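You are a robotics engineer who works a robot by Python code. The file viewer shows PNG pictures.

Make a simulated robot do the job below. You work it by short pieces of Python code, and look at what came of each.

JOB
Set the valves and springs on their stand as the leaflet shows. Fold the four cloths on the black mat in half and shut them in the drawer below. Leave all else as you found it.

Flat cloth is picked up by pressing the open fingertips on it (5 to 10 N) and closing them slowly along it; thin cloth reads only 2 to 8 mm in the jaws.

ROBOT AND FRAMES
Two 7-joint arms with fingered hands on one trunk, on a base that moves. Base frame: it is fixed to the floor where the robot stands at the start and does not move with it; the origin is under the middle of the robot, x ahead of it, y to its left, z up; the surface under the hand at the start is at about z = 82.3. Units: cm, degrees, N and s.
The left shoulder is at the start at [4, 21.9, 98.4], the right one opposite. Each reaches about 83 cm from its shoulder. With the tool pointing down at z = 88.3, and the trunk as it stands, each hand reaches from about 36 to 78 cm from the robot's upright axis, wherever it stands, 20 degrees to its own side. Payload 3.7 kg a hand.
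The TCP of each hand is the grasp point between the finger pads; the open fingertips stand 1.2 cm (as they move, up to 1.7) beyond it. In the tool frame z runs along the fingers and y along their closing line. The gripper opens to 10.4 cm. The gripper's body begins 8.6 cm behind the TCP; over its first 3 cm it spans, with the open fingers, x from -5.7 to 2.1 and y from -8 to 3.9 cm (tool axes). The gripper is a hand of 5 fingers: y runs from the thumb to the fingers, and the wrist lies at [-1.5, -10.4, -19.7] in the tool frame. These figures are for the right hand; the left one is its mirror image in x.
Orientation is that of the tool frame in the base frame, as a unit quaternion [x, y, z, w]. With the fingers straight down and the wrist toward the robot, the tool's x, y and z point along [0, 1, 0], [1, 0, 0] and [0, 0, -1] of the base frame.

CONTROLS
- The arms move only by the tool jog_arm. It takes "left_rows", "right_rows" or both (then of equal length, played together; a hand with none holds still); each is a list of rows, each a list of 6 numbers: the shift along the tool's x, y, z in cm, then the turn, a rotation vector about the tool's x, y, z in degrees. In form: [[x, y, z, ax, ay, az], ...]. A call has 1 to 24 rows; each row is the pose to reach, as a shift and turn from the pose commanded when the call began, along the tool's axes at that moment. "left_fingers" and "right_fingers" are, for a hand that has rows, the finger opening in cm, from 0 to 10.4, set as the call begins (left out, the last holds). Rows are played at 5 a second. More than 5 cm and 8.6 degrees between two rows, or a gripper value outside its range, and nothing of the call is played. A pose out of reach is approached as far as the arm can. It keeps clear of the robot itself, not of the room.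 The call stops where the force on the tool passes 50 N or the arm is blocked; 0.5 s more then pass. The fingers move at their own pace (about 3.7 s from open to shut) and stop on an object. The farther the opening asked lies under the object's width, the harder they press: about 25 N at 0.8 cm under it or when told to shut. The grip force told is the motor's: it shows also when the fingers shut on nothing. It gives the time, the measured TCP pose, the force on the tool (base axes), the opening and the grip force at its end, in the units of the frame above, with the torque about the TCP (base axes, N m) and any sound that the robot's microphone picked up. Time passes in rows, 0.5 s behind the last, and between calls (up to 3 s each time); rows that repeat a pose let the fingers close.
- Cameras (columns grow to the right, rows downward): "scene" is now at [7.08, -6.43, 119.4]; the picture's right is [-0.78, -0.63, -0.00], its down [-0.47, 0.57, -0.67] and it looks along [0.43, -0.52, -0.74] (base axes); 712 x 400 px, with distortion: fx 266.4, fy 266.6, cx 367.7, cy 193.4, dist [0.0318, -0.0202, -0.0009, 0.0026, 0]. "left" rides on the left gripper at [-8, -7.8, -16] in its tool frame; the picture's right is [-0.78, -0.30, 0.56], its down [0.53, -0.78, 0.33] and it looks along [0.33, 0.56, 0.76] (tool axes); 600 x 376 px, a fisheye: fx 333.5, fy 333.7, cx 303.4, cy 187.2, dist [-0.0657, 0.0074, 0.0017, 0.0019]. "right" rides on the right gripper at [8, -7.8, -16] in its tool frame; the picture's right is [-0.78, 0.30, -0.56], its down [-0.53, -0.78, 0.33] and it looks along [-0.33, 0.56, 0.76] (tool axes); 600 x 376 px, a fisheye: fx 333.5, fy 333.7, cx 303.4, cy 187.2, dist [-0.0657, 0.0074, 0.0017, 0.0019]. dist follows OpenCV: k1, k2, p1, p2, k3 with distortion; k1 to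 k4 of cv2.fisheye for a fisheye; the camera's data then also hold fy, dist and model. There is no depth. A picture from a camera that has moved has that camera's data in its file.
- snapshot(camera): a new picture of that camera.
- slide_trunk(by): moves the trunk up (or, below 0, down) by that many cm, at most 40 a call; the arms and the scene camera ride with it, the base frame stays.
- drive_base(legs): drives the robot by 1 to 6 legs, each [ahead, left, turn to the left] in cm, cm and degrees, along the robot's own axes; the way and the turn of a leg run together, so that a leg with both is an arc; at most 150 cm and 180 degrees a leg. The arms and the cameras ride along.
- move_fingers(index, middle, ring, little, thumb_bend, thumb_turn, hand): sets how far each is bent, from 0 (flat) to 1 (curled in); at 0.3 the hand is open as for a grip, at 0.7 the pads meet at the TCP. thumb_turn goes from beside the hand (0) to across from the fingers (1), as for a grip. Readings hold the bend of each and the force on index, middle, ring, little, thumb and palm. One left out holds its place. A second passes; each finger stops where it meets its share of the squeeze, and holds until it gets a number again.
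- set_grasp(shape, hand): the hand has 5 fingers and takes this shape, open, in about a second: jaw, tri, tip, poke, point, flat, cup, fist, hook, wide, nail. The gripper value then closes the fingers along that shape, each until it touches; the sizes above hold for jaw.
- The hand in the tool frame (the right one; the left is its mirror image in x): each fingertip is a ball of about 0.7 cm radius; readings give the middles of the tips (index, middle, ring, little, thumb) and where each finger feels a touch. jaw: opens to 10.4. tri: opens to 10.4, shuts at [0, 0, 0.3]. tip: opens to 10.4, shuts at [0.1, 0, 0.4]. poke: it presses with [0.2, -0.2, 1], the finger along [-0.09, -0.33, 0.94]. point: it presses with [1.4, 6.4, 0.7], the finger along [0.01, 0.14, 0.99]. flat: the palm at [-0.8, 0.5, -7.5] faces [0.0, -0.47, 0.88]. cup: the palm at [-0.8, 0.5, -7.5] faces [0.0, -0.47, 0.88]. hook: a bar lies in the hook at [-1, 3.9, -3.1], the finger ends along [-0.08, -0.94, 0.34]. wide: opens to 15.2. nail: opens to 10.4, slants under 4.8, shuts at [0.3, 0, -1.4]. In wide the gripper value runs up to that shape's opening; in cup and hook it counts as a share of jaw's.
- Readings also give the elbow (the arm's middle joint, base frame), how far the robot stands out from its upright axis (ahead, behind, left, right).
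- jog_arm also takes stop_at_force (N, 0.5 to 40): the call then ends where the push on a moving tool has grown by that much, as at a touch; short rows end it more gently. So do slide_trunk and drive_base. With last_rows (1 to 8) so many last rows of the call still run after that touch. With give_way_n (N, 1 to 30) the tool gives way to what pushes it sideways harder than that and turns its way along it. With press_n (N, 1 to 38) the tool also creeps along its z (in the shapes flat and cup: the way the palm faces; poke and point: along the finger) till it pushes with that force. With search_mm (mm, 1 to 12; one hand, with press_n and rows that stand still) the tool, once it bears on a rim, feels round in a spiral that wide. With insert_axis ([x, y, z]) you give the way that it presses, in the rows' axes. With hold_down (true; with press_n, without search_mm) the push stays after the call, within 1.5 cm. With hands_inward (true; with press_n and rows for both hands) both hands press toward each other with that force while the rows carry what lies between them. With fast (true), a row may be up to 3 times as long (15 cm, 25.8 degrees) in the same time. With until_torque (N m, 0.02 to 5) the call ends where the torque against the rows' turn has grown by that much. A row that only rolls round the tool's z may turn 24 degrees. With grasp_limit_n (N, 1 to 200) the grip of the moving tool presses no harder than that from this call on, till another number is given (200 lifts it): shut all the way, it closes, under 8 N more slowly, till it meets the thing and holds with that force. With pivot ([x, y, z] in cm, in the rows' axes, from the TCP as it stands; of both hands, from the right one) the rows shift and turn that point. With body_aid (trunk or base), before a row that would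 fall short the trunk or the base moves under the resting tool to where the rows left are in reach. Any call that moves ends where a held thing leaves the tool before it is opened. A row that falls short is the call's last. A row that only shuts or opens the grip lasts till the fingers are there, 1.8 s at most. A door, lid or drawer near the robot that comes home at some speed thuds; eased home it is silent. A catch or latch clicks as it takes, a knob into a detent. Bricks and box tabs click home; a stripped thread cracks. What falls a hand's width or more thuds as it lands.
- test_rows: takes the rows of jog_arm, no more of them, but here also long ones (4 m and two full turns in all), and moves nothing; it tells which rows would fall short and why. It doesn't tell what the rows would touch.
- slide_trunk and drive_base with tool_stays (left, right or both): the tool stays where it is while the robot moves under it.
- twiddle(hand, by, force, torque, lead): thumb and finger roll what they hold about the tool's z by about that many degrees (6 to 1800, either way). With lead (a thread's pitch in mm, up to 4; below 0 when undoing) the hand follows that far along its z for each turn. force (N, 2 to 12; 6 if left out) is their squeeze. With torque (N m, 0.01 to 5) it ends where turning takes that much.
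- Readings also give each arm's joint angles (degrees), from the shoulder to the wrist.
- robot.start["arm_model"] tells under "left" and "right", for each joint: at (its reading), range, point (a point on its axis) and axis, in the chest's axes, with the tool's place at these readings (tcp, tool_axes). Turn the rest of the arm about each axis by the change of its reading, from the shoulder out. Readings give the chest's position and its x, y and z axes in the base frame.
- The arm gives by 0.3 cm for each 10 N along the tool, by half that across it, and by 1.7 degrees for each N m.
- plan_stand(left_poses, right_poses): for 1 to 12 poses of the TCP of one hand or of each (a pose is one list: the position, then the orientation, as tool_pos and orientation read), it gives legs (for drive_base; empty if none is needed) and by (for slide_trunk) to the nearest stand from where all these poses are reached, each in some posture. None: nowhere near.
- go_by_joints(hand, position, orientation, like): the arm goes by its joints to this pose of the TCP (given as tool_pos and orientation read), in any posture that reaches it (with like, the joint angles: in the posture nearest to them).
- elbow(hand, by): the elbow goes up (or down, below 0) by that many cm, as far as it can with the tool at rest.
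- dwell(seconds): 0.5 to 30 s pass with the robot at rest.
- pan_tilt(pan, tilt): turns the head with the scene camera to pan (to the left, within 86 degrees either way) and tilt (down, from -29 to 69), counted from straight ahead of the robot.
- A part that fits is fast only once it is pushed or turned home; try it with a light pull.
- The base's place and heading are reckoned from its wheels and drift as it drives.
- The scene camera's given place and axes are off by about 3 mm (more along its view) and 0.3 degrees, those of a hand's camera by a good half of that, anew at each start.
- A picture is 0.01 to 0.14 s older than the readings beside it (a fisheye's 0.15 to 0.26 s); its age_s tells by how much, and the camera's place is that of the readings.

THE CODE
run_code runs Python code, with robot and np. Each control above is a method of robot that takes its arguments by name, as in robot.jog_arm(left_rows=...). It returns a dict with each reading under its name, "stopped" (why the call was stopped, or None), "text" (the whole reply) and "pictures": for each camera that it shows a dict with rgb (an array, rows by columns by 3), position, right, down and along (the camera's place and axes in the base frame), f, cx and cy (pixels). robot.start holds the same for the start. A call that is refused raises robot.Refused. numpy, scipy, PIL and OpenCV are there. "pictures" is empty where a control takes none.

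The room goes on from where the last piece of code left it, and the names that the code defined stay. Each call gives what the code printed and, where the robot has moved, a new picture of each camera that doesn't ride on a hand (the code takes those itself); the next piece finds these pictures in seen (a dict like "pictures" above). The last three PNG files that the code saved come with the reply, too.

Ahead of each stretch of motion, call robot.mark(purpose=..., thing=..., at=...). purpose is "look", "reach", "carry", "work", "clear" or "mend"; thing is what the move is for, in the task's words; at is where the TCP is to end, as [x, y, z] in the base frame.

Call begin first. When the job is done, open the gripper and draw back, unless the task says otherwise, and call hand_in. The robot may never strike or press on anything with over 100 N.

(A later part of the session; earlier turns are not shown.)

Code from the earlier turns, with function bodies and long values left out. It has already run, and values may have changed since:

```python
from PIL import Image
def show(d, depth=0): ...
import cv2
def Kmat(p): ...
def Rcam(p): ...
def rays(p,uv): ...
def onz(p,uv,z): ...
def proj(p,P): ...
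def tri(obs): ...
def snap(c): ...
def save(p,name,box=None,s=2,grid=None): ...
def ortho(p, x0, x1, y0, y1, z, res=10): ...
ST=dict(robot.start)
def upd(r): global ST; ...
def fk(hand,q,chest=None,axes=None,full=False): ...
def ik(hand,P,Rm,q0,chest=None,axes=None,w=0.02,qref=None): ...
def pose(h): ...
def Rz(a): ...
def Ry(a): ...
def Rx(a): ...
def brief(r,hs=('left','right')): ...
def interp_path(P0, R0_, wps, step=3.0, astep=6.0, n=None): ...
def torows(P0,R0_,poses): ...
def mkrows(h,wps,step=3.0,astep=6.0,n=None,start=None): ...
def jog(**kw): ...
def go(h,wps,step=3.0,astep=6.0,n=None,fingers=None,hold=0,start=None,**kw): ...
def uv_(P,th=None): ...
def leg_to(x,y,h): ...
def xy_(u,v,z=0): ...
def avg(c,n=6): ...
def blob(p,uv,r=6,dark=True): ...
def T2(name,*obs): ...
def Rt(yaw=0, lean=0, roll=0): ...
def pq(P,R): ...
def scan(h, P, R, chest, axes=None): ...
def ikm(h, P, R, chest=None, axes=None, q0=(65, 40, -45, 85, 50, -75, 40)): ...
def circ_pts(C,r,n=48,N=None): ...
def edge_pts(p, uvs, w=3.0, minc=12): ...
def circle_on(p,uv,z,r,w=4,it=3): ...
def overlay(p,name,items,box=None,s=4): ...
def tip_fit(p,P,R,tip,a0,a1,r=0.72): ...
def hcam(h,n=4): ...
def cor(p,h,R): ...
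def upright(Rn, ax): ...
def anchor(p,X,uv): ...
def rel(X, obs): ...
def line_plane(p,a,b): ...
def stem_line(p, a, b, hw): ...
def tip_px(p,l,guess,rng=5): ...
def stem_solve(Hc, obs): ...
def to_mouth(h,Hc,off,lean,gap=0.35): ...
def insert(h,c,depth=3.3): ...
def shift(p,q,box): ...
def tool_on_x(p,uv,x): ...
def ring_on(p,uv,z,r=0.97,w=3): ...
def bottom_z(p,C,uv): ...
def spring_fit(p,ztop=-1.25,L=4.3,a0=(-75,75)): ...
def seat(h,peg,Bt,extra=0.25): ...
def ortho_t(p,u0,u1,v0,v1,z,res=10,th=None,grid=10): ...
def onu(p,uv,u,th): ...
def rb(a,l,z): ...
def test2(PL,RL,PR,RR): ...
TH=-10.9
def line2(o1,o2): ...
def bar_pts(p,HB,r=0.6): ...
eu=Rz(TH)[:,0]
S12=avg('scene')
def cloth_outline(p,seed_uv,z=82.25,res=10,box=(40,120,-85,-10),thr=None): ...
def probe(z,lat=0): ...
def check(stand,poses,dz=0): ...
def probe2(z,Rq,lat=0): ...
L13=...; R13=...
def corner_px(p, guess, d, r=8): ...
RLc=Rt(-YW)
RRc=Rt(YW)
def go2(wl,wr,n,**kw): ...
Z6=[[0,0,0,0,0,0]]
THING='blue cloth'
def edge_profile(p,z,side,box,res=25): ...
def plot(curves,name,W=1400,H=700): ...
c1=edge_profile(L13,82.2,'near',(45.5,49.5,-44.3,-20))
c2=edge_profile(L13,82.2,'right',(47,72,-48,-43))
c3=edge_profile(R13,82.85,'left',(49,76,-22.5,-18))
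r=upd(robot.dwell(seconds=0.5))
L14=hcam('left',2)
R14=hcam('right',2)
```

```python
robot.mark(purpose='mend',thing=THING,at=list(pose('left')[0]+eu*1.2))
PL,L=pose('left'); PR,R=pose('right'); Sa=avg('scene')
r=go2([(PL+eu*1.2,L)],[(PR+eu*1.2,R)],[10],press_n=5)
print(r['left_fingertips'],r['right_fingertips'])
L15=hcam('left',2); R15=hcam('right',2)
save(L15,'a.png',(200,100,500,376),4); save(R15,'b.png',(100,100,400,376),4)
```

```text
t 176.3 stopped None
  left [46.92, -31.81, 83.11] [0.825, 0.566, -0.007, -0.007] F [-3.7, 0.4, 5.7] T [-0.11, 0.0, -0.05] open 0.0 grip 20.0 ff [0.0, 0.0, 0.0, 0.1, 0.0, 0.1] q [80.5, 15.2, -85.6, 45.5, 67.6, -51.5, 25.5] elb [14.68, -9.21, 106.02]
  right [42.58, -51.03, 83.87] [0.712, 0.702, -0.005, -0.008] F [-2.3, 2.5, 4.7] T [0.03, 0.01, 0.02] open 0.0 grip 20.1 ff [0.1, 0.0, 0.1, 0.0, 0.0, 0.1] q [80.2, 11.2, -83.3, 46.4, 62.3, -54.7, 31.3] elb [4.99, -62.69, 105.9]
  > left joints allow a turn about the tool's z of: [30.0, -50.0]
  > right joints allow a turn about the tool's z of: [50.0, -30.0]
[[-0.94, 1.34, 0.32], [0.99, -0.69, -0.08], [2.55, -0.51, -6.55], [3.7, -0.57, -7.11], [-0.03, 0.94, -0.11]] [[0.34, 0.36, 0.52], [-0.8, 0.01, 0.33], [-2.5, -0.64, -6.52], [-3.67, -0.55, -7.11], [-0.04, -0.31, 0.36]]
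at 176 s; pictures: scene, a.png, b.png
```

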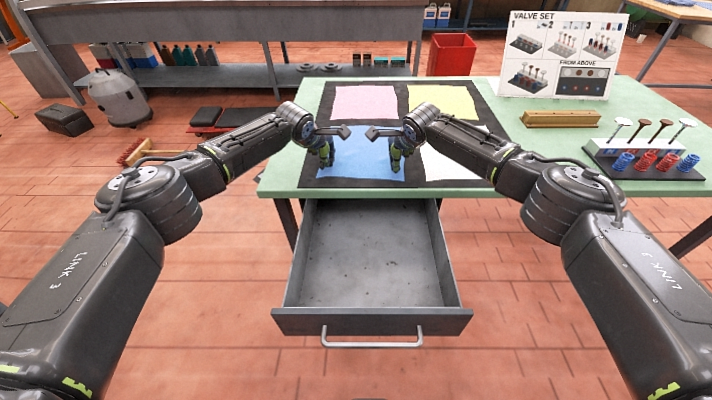

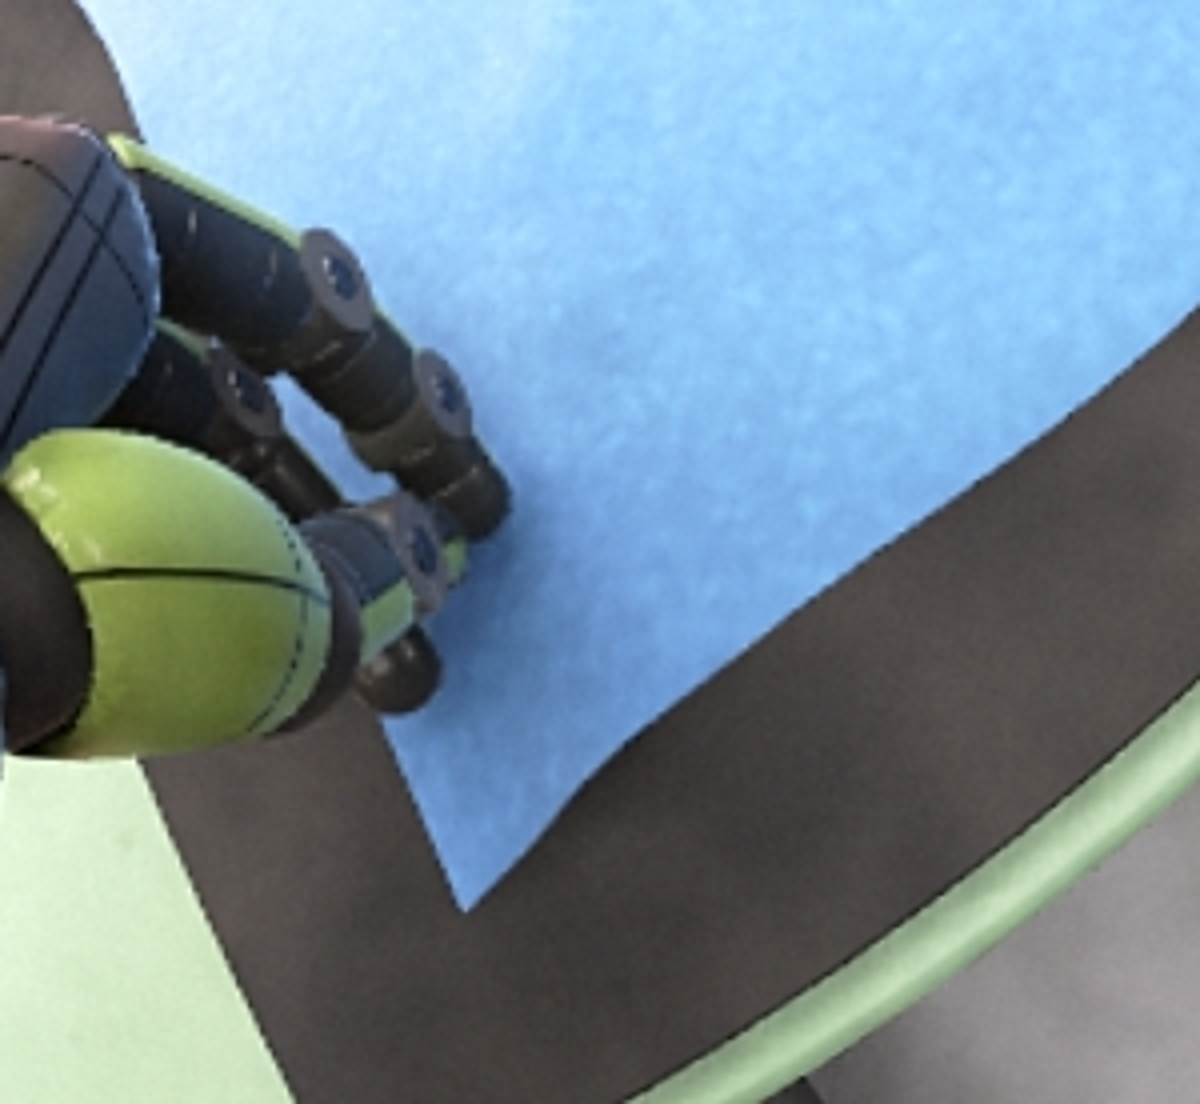

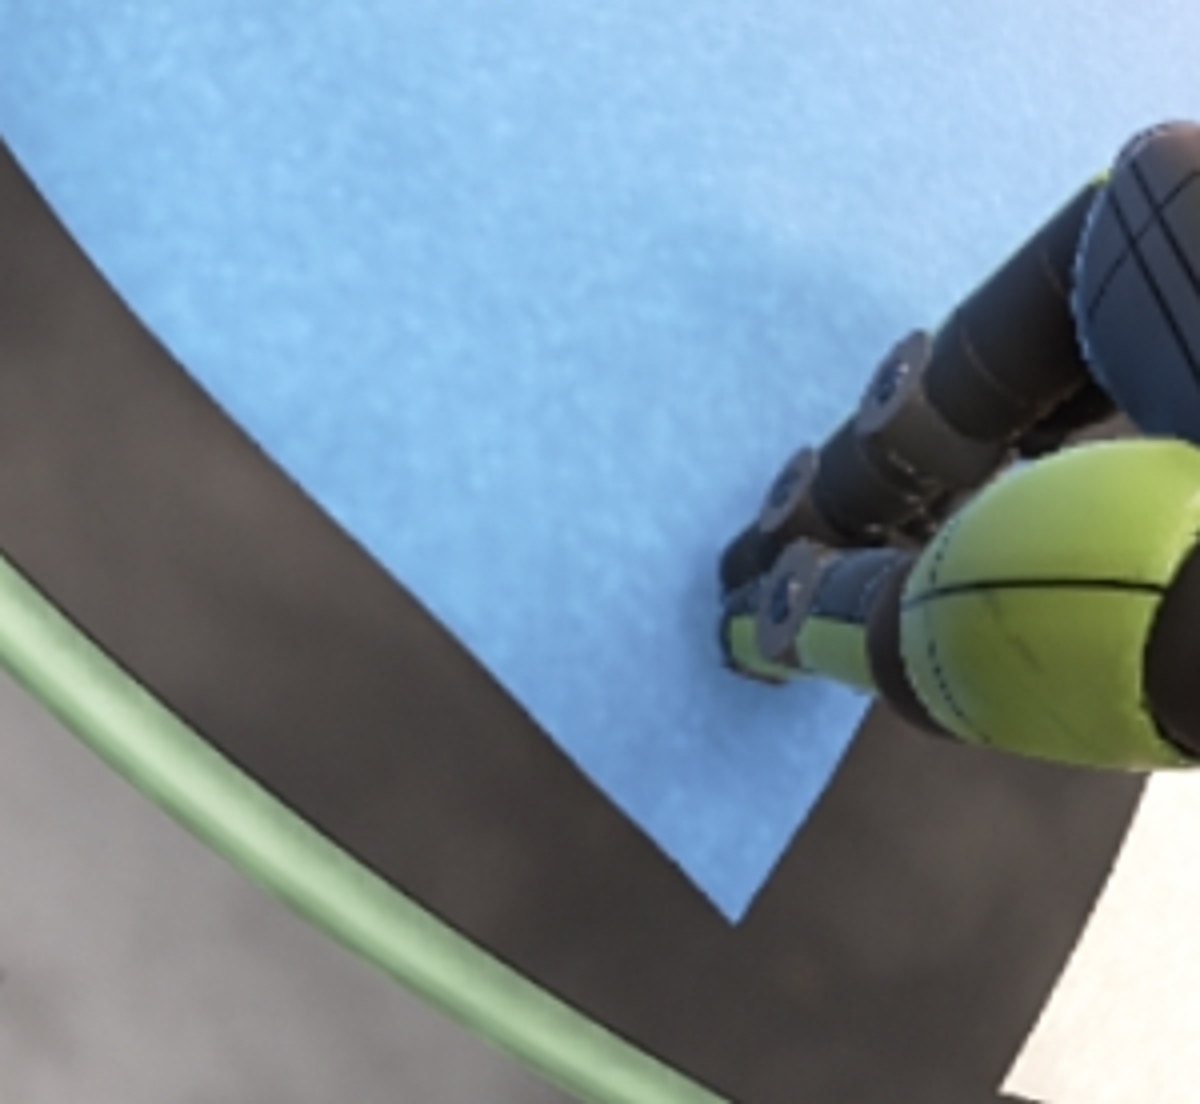

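```python
PL,L=pose('left'); PR,R=pose('right')
robot.mark(purpose='mend',thing=THING,at=list(PL+[0,0,6]))
r=go2([(PL+[0,0,1.5],L),(PL+xy_(-2,0,6),RLc)],[(PR+[0,0,1.5],R),(PR+xy_(-2,-0.8,6),RRc)],[1,3])
T=xy_(-6.5,-33.5); lg=leg_to(T[0],T[1],TH); print(lg)
robot.mark(purpose='reach',thing=THING,at=list(xy_(62,-21,89)))
r=upd(robot.drive_base(legs=[lg])); brief(r); print(uv_([*r['robot x, y, heading'][:2],0]),r['robot x, y, heading'][2])
S13=avg('scene'); L13=hcam('left'); R13=hcam('right')
save(np.hstack([ortho_t(L13,40,85,-52,-12,82.2,16),ortho_t(R13,40,85,-52,-12,82.85,16)]),'a.png',s=1)
```

```text
t 177.7 stopped None
  left [45.16, -31.35, 88.8] [0.824, 0.567, -0.001, -0.005] F [0.5, -0.2, -0.4] T [0.03, 0.04, 0.0] open 0.18 grip 3.6 ff [0.1, 0.0, 0.0, 0.1, 0.1, 0.0] q [85.1, 21.5, -84.4, 59.5, 65.2, -58.9, 32.5] elb [14.7, -5.69, 108.6]
  right [40.58, -51.62, 89.56] [0.713, 0.701, -0.002, -0.001] F [0.0, -0.2, -0.3] T [0.04, -0.02, 0.02] open 0.0 grip 2.9 ff [0.1, 0.0, 0.1, 0.0, 0.1, 0.0] q [84.4, 18.1, -81.6, 60.7, 60.8, -62.5, 37.1] elb [3.79, -66.4, 108.3]
  > left joints allow a turn about the tool's z of: [50.0, -70.0]
  > right joints allow a turn about the tool's z of: [60.0, -50.0]
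[11.65, 1.42, -0.3]
t 179.7 stopped None
  left [56.83, -32.34, 88.82] [0.825, 0.565, -0.001, -0.005] F [0.3, 0.1, 0.1] T [-0.01, 0.04, -0.01] open 0.18 grip 3.4 ff [0.0, 0.0, 0.0, 0.0, 0.1, 0.0] q [85.1, 21.6, -84.4, 59.6, 65.2, -59.0, 32.6] elb [26.51, -6.6, 108.7]
  right [52.14, -52.57, 89.57] [0.715, 0.699, -0.002, -0.001] F [-0.1, -0.2, 0.2] T [0.03, 0.0, 0.01] open 0.0 grip 2.7 ff [0.0, 0.0, 0.1, 0.0, 0.1, 0.0] q [84.4, 18.1, -81.6, 60.8, 60.8, -62.5, 37.1] elb [15.41, -67.22, 108.31]
[ -6.96 -32.97   0.  ] -10.9
at 180 s; pictures: scene, a.png
```

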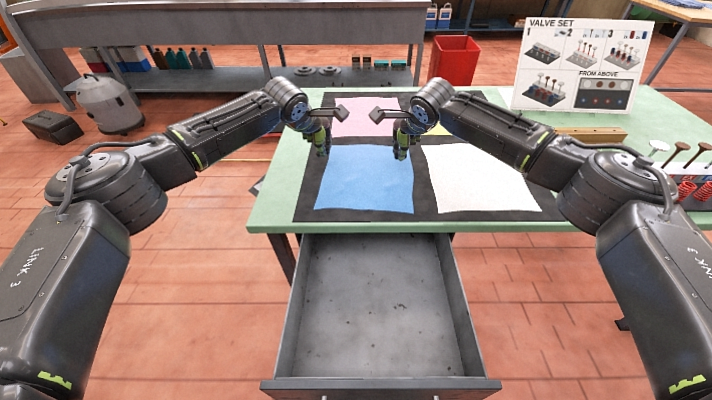

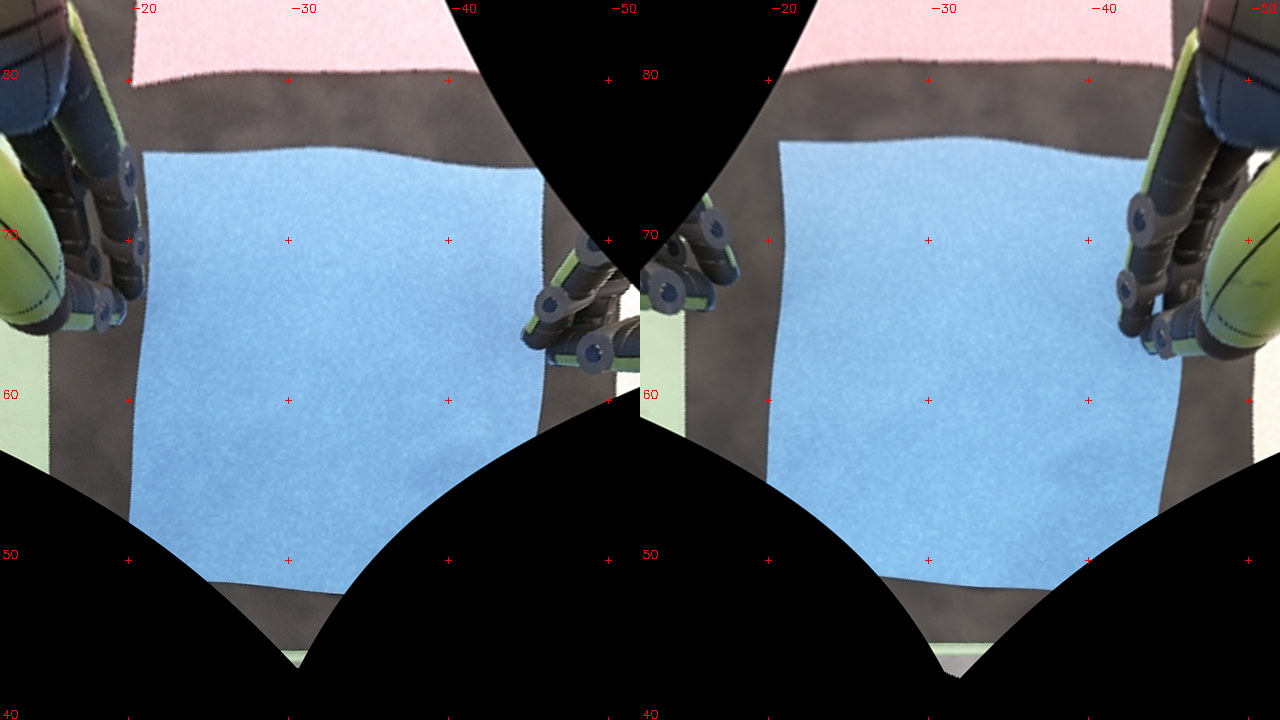

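```python
Q,cs,A=cloth_outline(S13,(58,-32),box=(44,79,-49,-16)); print(cs,A)
def uedge(p,z,side,v,u0,u1):
    c=edge_profile(p,z,side,(u0,u1,v-0.5,v+0.5)); return np.median(c[:,1])
def vedge(p,z,side,u,v0,v1):
    c=edge_profile(p,z,side,(u-0.5,u+0.5,v0,v1)); return np.median(c[:,1])
for nm,p,z in(('S',S13,82.25),('L',L13,82.2),('R',R13,82.85)):
    print(nm,'near',[round(uedge(p,z,'near',v,46,50.5),2) for v in(-23,-28,-32,-36,-42)],'far',[round(uedge(p,z,'far',v,73,78),2) for v in(-23,-28,-32,-36,-42)],
      'left',[round(vedge(p,z,'left',u,-23,-18.5),2) for u in(57,62,66)],'right',[round(vedge(p,z,'right',u,-48,-43),2) for u in(57,62,66)])
print('old',[round(uedge(S12,82.25,'near',v,45.5,50.5),2) for v in(-23,-28,-32,-36,-42)],[round(uedge(S12,82.25,'far',v,73,78),2) for v in(-23,-28,-32,-36,-42)])
print('mat edge',uedge(S12,82.25,'far',-30,43.9,46),uedge(S13,82.25,'far',-30,43.5,46), 'pink near',uedge(S12,82.25,'near',-32,78.5,83),uedge(S13,82.25,'near',-32,78.5,83),uedge(L13,82.2,'near',-32,78.5,83),uedge(R13,82.85,'near',-32,78.5,83))
save(S13,'a.png',(290,120,450,240),8)
```

```text
{'nl': array([ 48.3, -19.6]), 'nr': array([ 46.8, -44.3]), 'fl': array([ 75.7, -21.4]), 'fr': array([ 73.4, -46.1])} 669.36
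S near [np.float64(48.49), np.float64(48.48), np.float64(48.07), np.float64(47.8), np.float64(47.13)] far [np.float64(75.78), np.float64(76.13), np.float64(76.38), np.float64(75.75), np.float64(73.45)] left [np.float64(-20.17), np.float64(-20.45), np.float64(-20.92)] right [np.float64(-45.5), np.float64(-46.23), np.float64(-46.19)]
code86:7: RuntimeWarning: invalid value encountered in scalar divide
  lo,hi=max(0,kk-4),kk+5; w=np.clip(g[lo:hi,j],0,None); out.append((box[3]-j/res,box[1]-((w*np.arange(lo,lo+len(w))).sum()/w.sum()+.5)/res))
L near [np.float64(50.24), np.float64(48.47), np.float64(48.03), np.float64(nan), np.float64(nan)] far [np.float64(75.47), np.float64(75.6), np.float64(75.83), np.float64(75.5), np.float64(74.59)] left [np.float64(-20.27), np.float64(-20.63), np.float64(-21.13)] right [np.float64(-44.11), np.float64(-46.0), np.float64(-45.37)]
R near [np.float64(nan), np.float64(48.92), np.float64(48.45), np.float64(48.27), np.float64(nan)] far [np.float64(76.14), np.float64(76.25), np.float64(76.46), np.float64(76.02), np.float64(75.15)] left [np.float64(-19.96), np.float64(-20.29), np.float64(-20.78)] right [np.float64(-45.08), np.float64(-45.82), np.float64(-44.62)]
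old [np.float64(48.31), np.float64(48.33), np.float64(47.92), np.float64(47.6), np.float64(47.08)] [np.float64(76.46), np.float64(76.38), np.float64(76.78), np.float64(76.38), np.float64(75.38)]
mat edge 44.114107607401614 44.01329043868876 pink near 81.26062634793362 81.21209136421817 80.56468147999563 81.21363962813487
at 180 s; pictures: a.png
```

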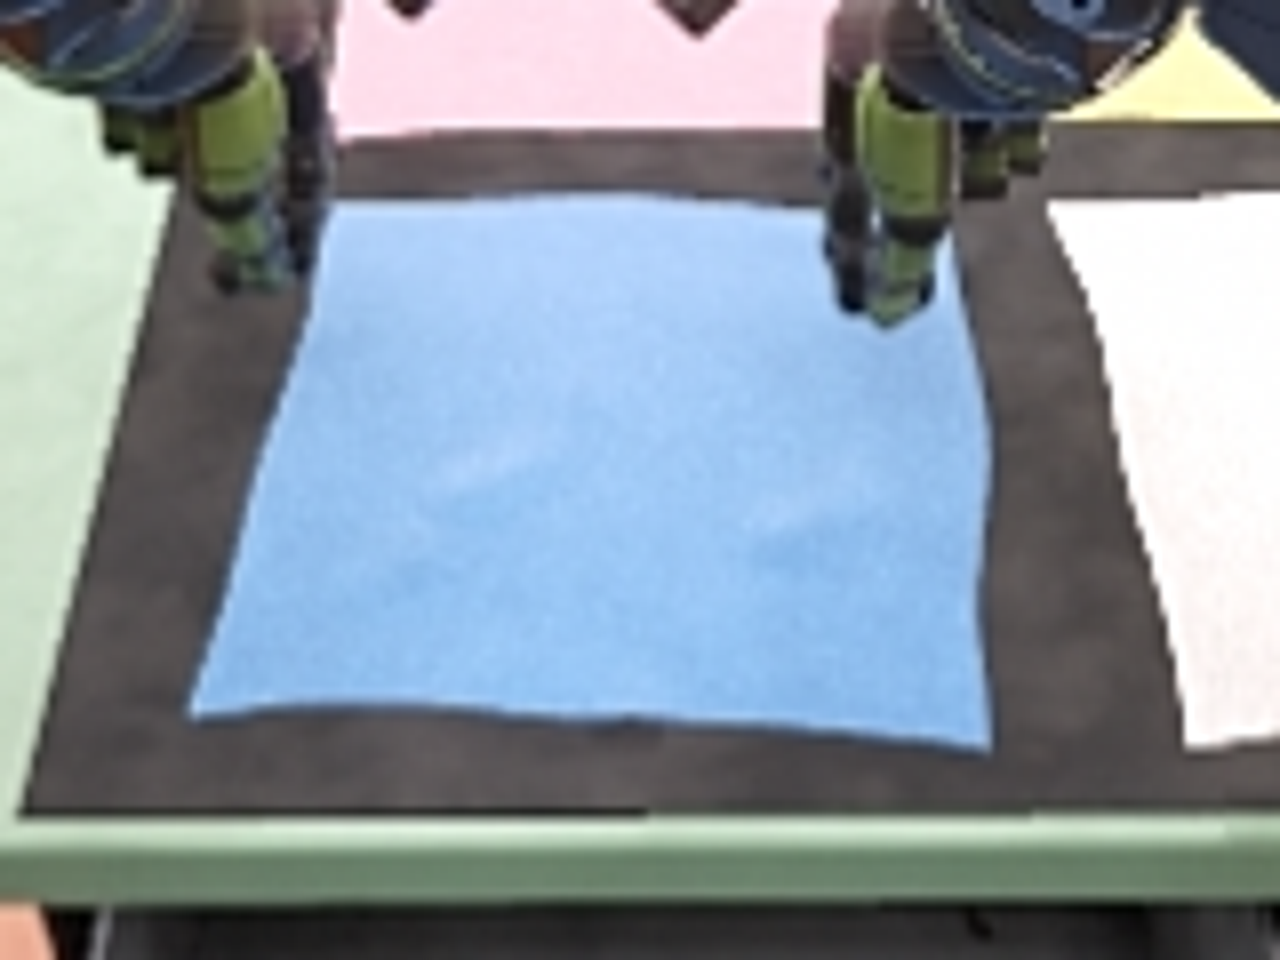

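```python
import inspect
print(THING)
p=snap('scene'); save(p,'s.png')
pl=snap('left'); save(pl,'l.png')
pr=snap('right'); save(pr,'r.png')
```

```text
blue cloth
at 180 s; pictures: s.png, l.png, r.png
```

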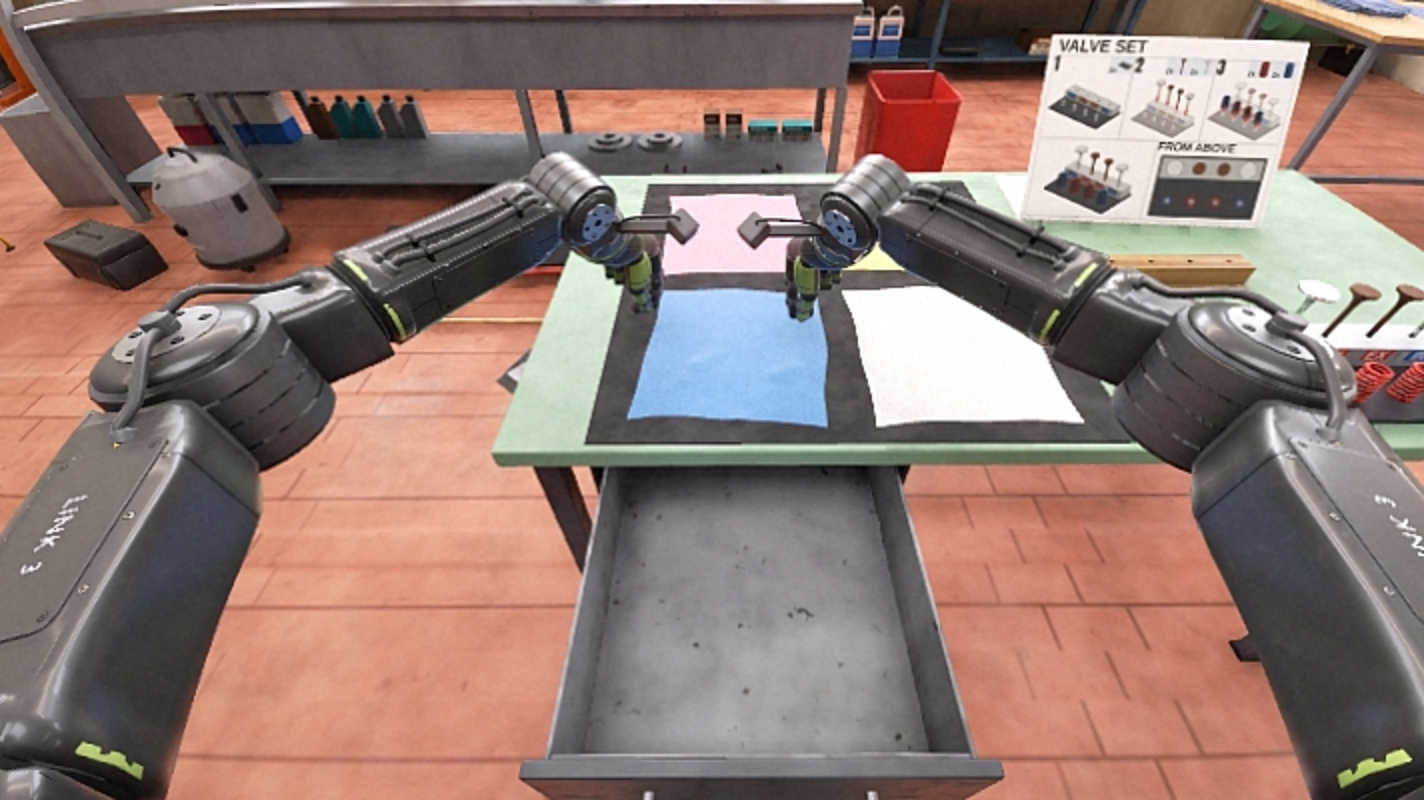

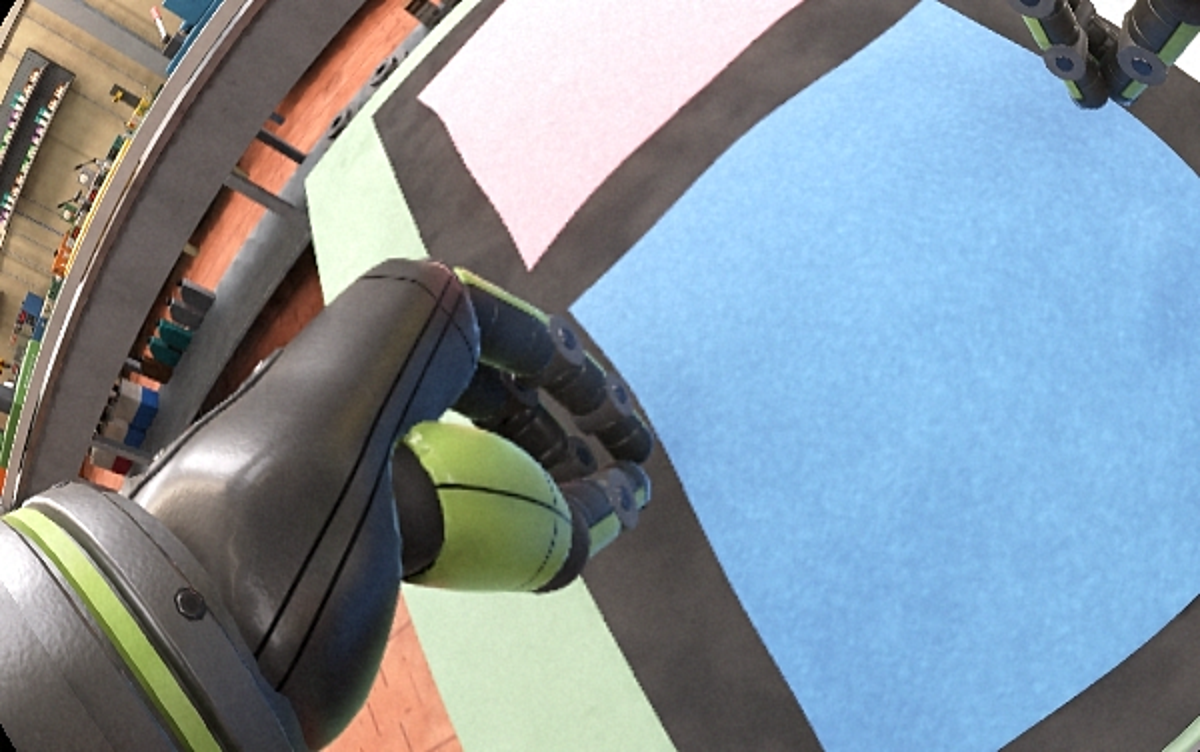

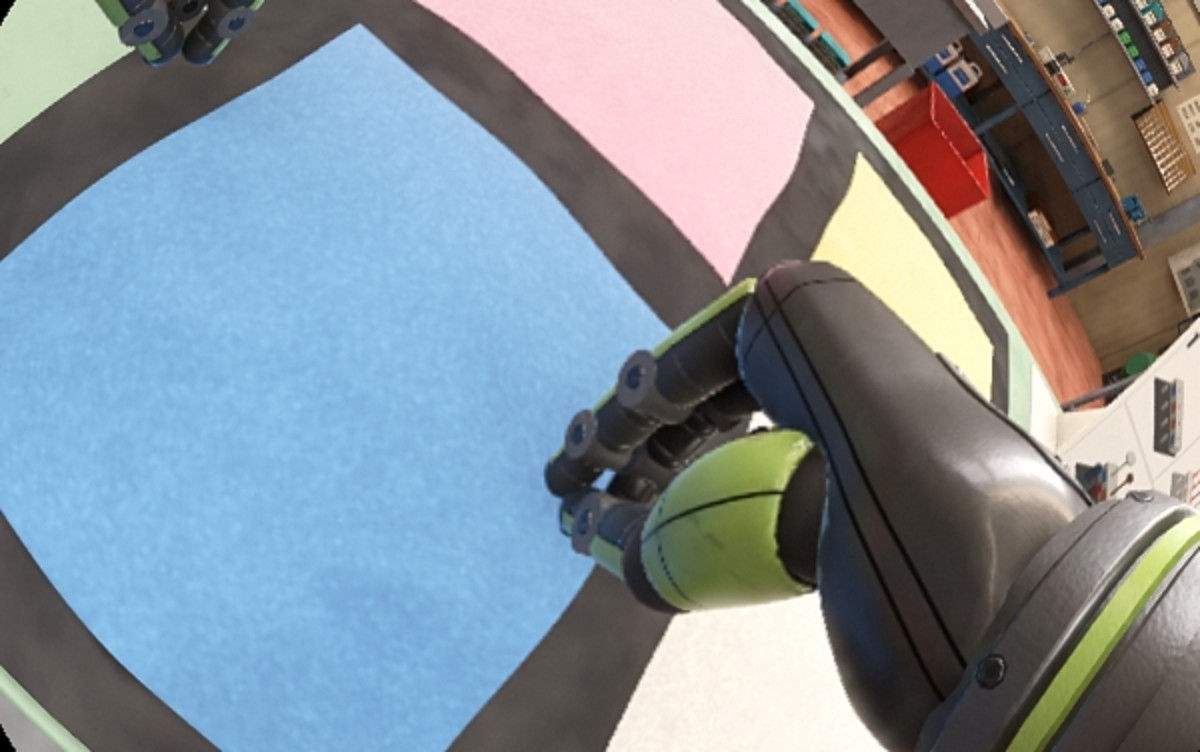

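```python
for k,v in ST.items():
    if k not in('text','arm_model'): print(k,':',v)
print(uv_(pose('left')[0]),uv_(pose('right')[0]))
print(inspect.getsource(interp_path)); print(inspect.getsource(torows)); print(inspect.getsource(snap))
```

```text
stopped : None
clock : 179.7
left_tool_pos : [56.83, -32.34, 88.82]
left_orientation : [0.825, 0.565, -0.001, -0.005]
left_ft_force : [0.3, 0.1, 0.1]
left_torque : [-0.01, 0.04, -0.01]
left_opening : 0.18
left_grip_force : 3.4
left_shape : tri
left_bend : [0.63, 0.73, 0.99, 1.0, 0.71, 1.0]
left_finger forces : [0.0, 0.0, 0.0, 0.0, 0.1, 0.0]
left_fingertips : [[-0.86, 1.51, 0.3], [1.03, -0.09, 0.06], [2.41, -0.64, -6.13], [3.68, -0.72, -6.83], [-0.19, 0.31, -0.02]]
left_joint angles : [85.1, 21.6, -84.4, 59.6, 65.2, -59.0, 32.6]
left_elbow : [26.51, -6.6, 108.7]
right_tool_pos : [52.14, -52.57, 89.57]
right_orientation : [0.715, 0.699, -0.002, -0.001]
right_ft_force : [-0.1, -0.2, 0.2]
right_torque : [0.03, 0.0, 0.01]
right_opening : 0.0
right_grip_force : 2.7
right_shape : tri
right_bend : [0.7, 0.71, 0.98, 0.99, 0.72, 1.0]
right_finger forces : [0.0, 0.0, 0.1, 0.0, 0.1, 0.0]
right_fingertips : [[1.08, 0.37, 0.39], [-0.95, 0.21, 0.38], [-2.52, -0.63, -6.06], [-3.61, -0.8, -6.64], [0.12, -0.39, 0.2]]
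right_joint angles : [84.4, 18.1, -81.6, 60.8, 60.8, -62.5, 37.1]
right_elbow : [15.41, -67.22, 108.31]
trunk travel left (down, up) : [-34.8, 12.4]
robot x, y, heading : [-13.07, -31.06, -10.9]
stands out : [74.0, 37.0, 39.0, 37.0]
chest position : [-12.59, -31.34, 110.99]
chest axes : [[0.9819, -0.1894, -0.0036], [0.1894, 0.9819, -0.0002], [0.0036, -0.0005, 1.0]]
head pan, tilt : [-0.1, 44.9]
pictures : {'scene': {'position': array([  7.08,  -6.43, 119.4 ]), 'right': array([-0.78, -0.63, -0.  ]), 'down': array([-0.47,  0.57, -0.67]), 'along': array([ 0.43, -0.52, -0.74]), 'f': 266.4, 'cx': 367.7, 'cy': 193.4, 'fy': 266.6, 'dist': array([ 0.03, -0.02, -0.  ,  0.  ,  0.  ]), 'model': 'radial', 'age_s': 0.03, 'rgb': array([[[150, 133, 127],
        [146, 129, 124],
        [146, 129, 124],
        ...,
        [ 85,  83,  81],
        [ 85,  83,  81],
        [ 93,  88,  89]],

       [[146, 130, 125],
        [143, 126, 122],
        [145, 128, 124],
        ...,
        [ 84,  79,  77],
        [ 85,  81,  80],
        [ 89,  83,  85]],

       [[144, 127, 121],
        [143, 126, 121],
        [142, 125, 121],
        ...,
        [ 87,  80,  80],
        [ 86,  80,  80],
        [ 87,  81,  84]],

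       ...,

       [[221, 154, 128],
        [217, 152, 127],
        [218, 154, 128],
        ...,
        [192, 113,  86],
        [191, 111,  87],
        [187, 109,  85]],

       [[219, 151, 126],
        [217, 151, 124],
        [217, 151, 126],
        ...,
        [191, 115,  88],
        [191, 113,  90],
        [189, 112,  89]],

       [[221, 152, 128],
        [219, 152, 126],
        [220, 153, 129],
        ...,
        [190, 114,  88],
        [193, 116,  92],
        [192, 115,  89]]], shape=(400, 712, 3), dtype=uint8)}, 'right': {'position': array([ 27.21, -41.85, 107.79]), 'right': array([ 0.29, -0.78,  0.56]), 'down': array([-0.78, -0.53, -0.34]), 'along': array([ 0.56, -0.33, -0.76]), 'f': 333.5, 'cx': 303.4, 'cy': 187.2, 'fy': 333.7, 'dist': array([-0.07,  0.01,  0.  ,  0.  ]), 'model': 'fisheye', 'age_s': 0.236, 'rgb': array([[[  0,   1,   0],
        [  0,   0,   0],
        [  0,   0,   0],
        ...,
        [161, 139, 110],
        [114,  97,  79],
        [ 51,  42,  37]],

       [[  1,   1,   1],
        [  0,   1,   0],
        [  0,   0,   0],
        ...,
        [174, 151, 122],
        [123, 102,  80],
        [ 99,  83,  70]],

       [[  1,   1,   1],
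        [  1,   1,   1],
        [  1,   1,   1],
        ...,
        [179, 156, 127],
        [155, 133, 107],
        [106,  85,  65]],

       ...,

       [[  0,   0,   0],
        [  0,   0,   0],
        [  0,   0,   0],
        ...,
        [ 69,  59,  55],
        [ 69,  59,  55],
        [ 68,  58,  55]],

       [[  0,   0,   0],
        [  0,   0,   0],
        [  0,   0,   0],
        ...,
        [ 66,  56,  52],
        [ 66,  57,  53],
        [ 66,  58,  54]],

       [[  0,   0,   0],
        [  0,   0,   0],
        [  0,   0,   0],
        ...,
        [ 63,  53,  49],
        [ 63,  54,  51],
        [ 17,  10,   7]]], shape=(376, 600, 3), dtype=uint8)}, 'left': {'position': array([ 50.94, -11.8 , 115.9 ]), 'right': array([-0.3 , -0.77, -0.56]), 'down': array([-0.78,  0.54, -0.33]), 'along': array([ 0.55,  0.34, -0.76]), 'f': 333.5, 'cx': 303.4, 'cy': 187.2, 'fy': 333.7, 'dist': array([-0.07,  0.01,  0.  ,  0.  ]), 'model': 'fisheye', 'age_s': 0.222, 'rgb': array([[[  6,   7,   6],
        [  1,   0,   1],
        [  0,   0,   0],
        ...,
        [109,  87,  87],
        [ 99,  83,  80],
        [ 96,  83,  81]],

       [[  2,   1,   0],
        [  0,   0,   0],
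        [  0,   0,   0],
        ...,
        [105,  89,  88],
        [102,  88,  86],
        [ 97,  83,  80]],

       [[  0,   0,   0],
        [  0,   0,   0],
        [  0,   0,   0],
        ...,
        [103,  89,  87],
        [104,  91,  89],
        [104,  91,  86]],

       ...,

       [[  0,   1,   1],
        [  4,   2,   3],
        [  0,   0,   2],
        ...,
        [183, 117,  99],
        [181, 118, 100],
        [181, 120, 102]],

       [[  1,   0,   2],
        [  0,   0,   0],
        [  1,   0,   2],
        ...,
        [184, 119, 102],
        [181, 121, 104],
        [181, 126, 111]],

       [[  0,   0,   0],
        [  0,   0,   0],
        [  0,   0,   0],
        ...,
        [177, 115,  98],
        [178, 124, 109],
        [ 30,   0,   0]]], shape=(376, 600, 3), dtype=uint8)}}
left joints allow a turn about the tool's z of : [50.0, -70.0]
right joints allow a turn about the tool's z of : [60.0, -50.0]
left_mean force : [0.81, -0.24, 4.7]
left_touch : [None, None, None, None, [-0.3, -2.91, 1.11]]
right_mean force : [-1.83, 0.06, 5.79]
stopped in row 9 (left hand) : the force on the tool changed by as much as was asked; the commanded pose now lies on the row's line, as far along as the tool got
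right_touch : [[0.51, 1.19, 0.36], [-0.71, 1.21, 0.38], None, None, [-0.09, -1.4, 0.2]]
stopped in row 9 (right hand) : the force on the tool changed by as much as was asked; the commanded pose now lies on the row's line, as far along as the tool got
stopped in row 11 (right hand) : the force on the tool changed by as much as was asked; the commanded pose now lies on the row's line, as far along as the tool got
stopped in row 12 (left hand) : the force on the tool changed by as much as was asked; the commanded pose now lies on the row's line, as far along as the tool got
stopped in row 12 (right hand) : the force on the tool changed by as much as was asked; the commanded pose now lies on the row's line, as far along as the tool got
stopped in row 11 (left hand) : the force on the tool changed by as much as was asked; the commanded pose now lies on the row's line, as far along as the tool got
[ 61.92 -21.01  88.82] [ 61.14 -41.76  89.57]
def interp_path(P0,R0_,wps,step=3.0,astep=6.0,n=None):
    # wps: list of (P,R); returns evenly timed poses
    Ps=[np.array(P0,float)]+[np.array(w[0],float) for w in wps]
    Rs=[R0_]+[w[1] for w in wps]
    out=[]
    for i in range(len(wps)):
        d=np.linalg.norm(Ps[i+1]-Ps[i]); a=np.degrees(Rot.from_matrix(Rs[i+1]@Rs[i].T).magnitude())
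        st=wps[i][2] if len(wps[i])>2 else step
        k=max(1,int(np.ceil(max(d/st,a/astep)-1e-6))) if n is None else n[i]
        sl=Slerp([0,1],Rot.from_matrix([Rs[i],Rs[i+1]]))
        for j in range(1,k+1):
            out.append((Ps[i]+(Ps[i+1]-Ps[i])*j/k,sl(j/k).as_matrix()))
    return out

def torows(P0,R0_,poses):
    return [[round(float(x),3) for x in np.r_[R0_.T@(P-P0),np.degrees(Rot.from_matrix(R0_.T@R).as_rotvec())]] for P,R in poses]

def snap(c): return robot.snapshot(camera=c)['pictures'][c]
at 180 s; pictures: none, as the robot has not moved
```

```python
RLp=Rt(-10)@Rx(0.8); RRp=Rt(10)@Rx(0.8)
PL=xy_(62.0,-23.0,84.2); PR=xy_(61.35,-43.4,84.85)
robot.mark(purpose='reach',thing='blue cloth',at=[float(x) for x in xy_(62.0,-23.0,83.3)])
r=go2([(PL,RLp)],[(PR,RRp)],[11],left_fingers=7.0,right_fingers=7.0)
print(ST['left_fingertips'],ST['right_fingertips'])
print(uv_(pose('left')[0]),uv_(pose('right')[0]))
save(snap('left'),'l.png'); save(snap('right'),'r.png')
```

```text
t 182.2 stopped None
  left [56.54, -34.32, 84.16] [0.825, 0.565, -0.001, -0.005] F [0.5, 0.4, -0.1] T [-0.04, 0.07, -0.03] open 7.11 grip 0.0 ff [0.0, 0.0, 0.1, 0.1, 0.0, 0.1] q [80.7, 18.1, -85.3, 56.3, 61.5, -55.0, 34.7] elb [26.41, -8.4, 106.2]
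  right [52.1, -54.26, 84.86] [0.713, 0.701, -0.005, -0.004] F [0.0, 0.0, 0.0] T [0.01, 0.0, 0.01] open 7.29 grip 0.0 ff [0.1, 0.1, 0.0, 0.0, 0.1, 0.0] q [79.8, 19.1, -81.9, 58.8, 59.2, -57.9, 35.2] elb [14.81, -67.6, 105.89]
  > left joints allow a turn about the tool's z of: [40.0, -60.0]
  > right joints allow a turn about the tool's z of: [60.0, -50.0]
[[-0.91, 4.23, 0.36], [0.99, 4.22, 0.39], [2.54, -0.71, -5.56], [3.61, -0.79, -6.24], [0.02, -4.35, 0.28]] [[0.81, 4.15, 0.34], [-0.83, 4.28, 0.38], [-2.47, -0.65, -5.52], [-3.71, -0.77, -6.2], [0.03, -4.25, 0.31]]
[ 62.01 -23.01  84.16] [ 61.42 -43.43  84.86]
at 182 s; pictures: scene, l.png, r.png
```

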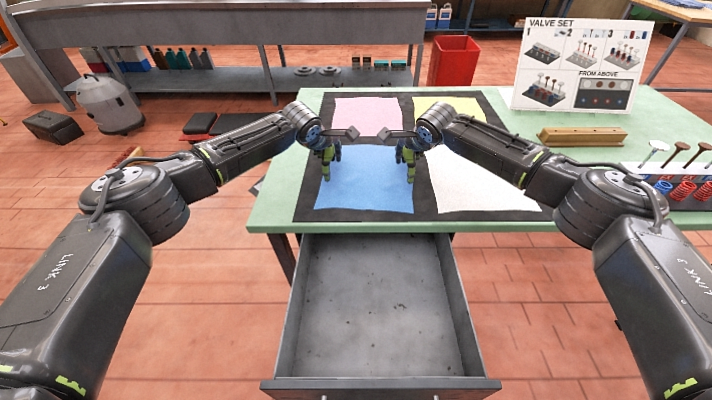

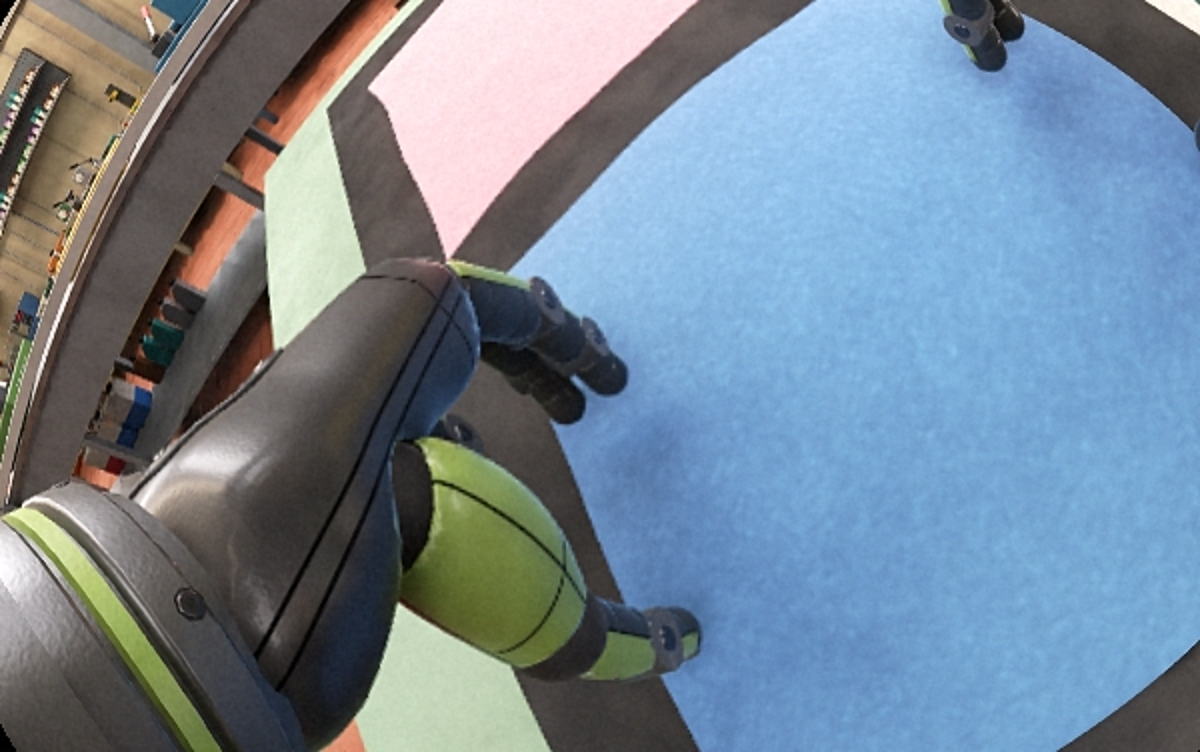

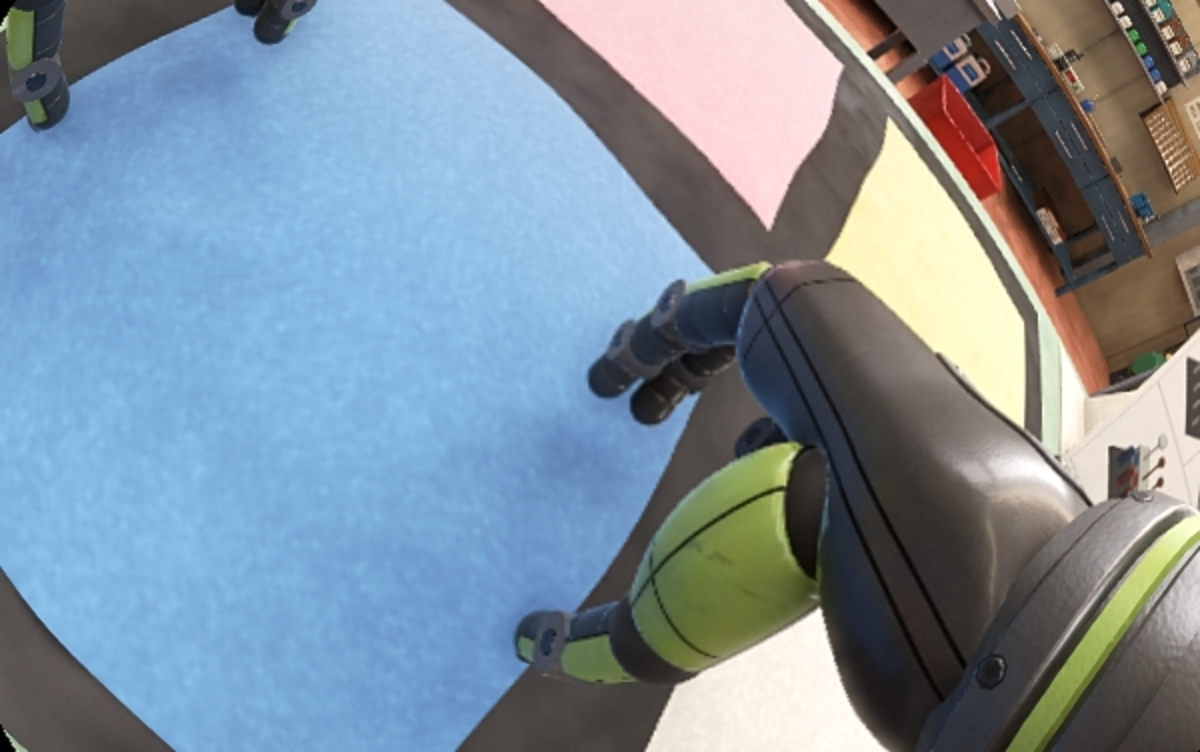

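```python
robot.mark(purpose='work',thing='blue cloth',at=[float(x) for x in xy_(62.0,-23.0,83.2)])
r=jog(left_rows=[Z6]*6,right_rows=[Z6]*6,press_n=8)
print(ST['left_fingertips'],ST['right_fingertips'])
print(r.get('left_mean force'),r.get('right_mean force'))
print(uv_(pose('left')[0]),uv_(pose('right')[0]))
save(snap('left'),'l.png'); save(snap('right'),'r.png')
```

```text
Traceback (most recent call last):
  File "code94", line 2, in <module>
    r=jog(left_rows=[Z6]*6,right_rows=[Z6]*6,press_n=8)
  File "code4", line 21, in jog
    r=upd(robot.jog_arm(**kw)); brief(r,[h for h in('left','right') if h+'_rows' in kw]); return r
          ~~~~~~~~~~~~~^^^^^^
Refused: a row must be a list of 6 entries
at 182 s; pictures: none, as the robot has not moved
```

```python
print(Z6)
ZR=[0,0,0,0,0,0]
r=jog(left_rows=[ZR]*6,right_rows=[ZR]*6,press_n=8)
print(ST['left_fingertips'],ST['right_fingertips'])
print(r.get('left_mean force'),r.get('right_mean force'))
print(uv_(pose('left')[0]),uv_(pose('right')[0]))
save(snap('left'),'l.png'); save(snap('right'),'r.png')
```

```text
[[0, 0, 0, 0, 0, 0]]
t 183.9 stopped None
  left [56.62, -34.33, 83.19] [0.822, 0.569, 0.002, -0.001] F [1.0, 0.8, 7.2] T [-0.03, -0.1, 0.05] open 7.11 grip 0.1 ff [0.1, 0.0, 0.0, 0.1, 0.1, 0.1] q [79.6, 17.5, -85.3, 55.1, 60.3, -53.8, 35.4] elb [26.4, -8.8, 105.61]
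  right [52.11, -54.26, 83.87] [0.713, 0.701, -0.002, 0.001] F [1.3, -1.0, 8.5] T [-0.02, -0.05, 0.03] open 6.54 grip 3.9 ff [0.0, 0.1, 0.0, 0.0, 0.0, 0.0] q [78.5, 18.8, -82.0, 58.2, 57.9, -56.4, 35.5] elb [14.81, -67.39, 105.2]
  > left_mean force: [0.55, 0.72, 3.32]
  > right_mean force: [0.36, -0.64, 3.6]
  > left joints allow a turn about the tool's z of: [40.0, -60.0]
  > right joints allow a turn about the tool's z of: [60.0, -50.0]
[[-0.91, 4.23, 0.36], [0.9, 4.25, 0.4], [2.54, -0.71, -5.56], [3.61, -0.79, -6.24], [0.02, -4.35, 0.28]] [[0.96, 3.84, 0.45], [-0.9, 4.07, 0.36], [-2.44, -0.69, -5.76], [-3.63, -0.8, -6.41], [-0.01, -3.81, 0.39]]
[0.55, 0.72, 3.32] [0.36, -0.64, 3.6]
[ 62.09 -23.    83.19] [ 61.43 -43.43  83.87]
at 184 s; pictures: scene, l.png, r.png
```

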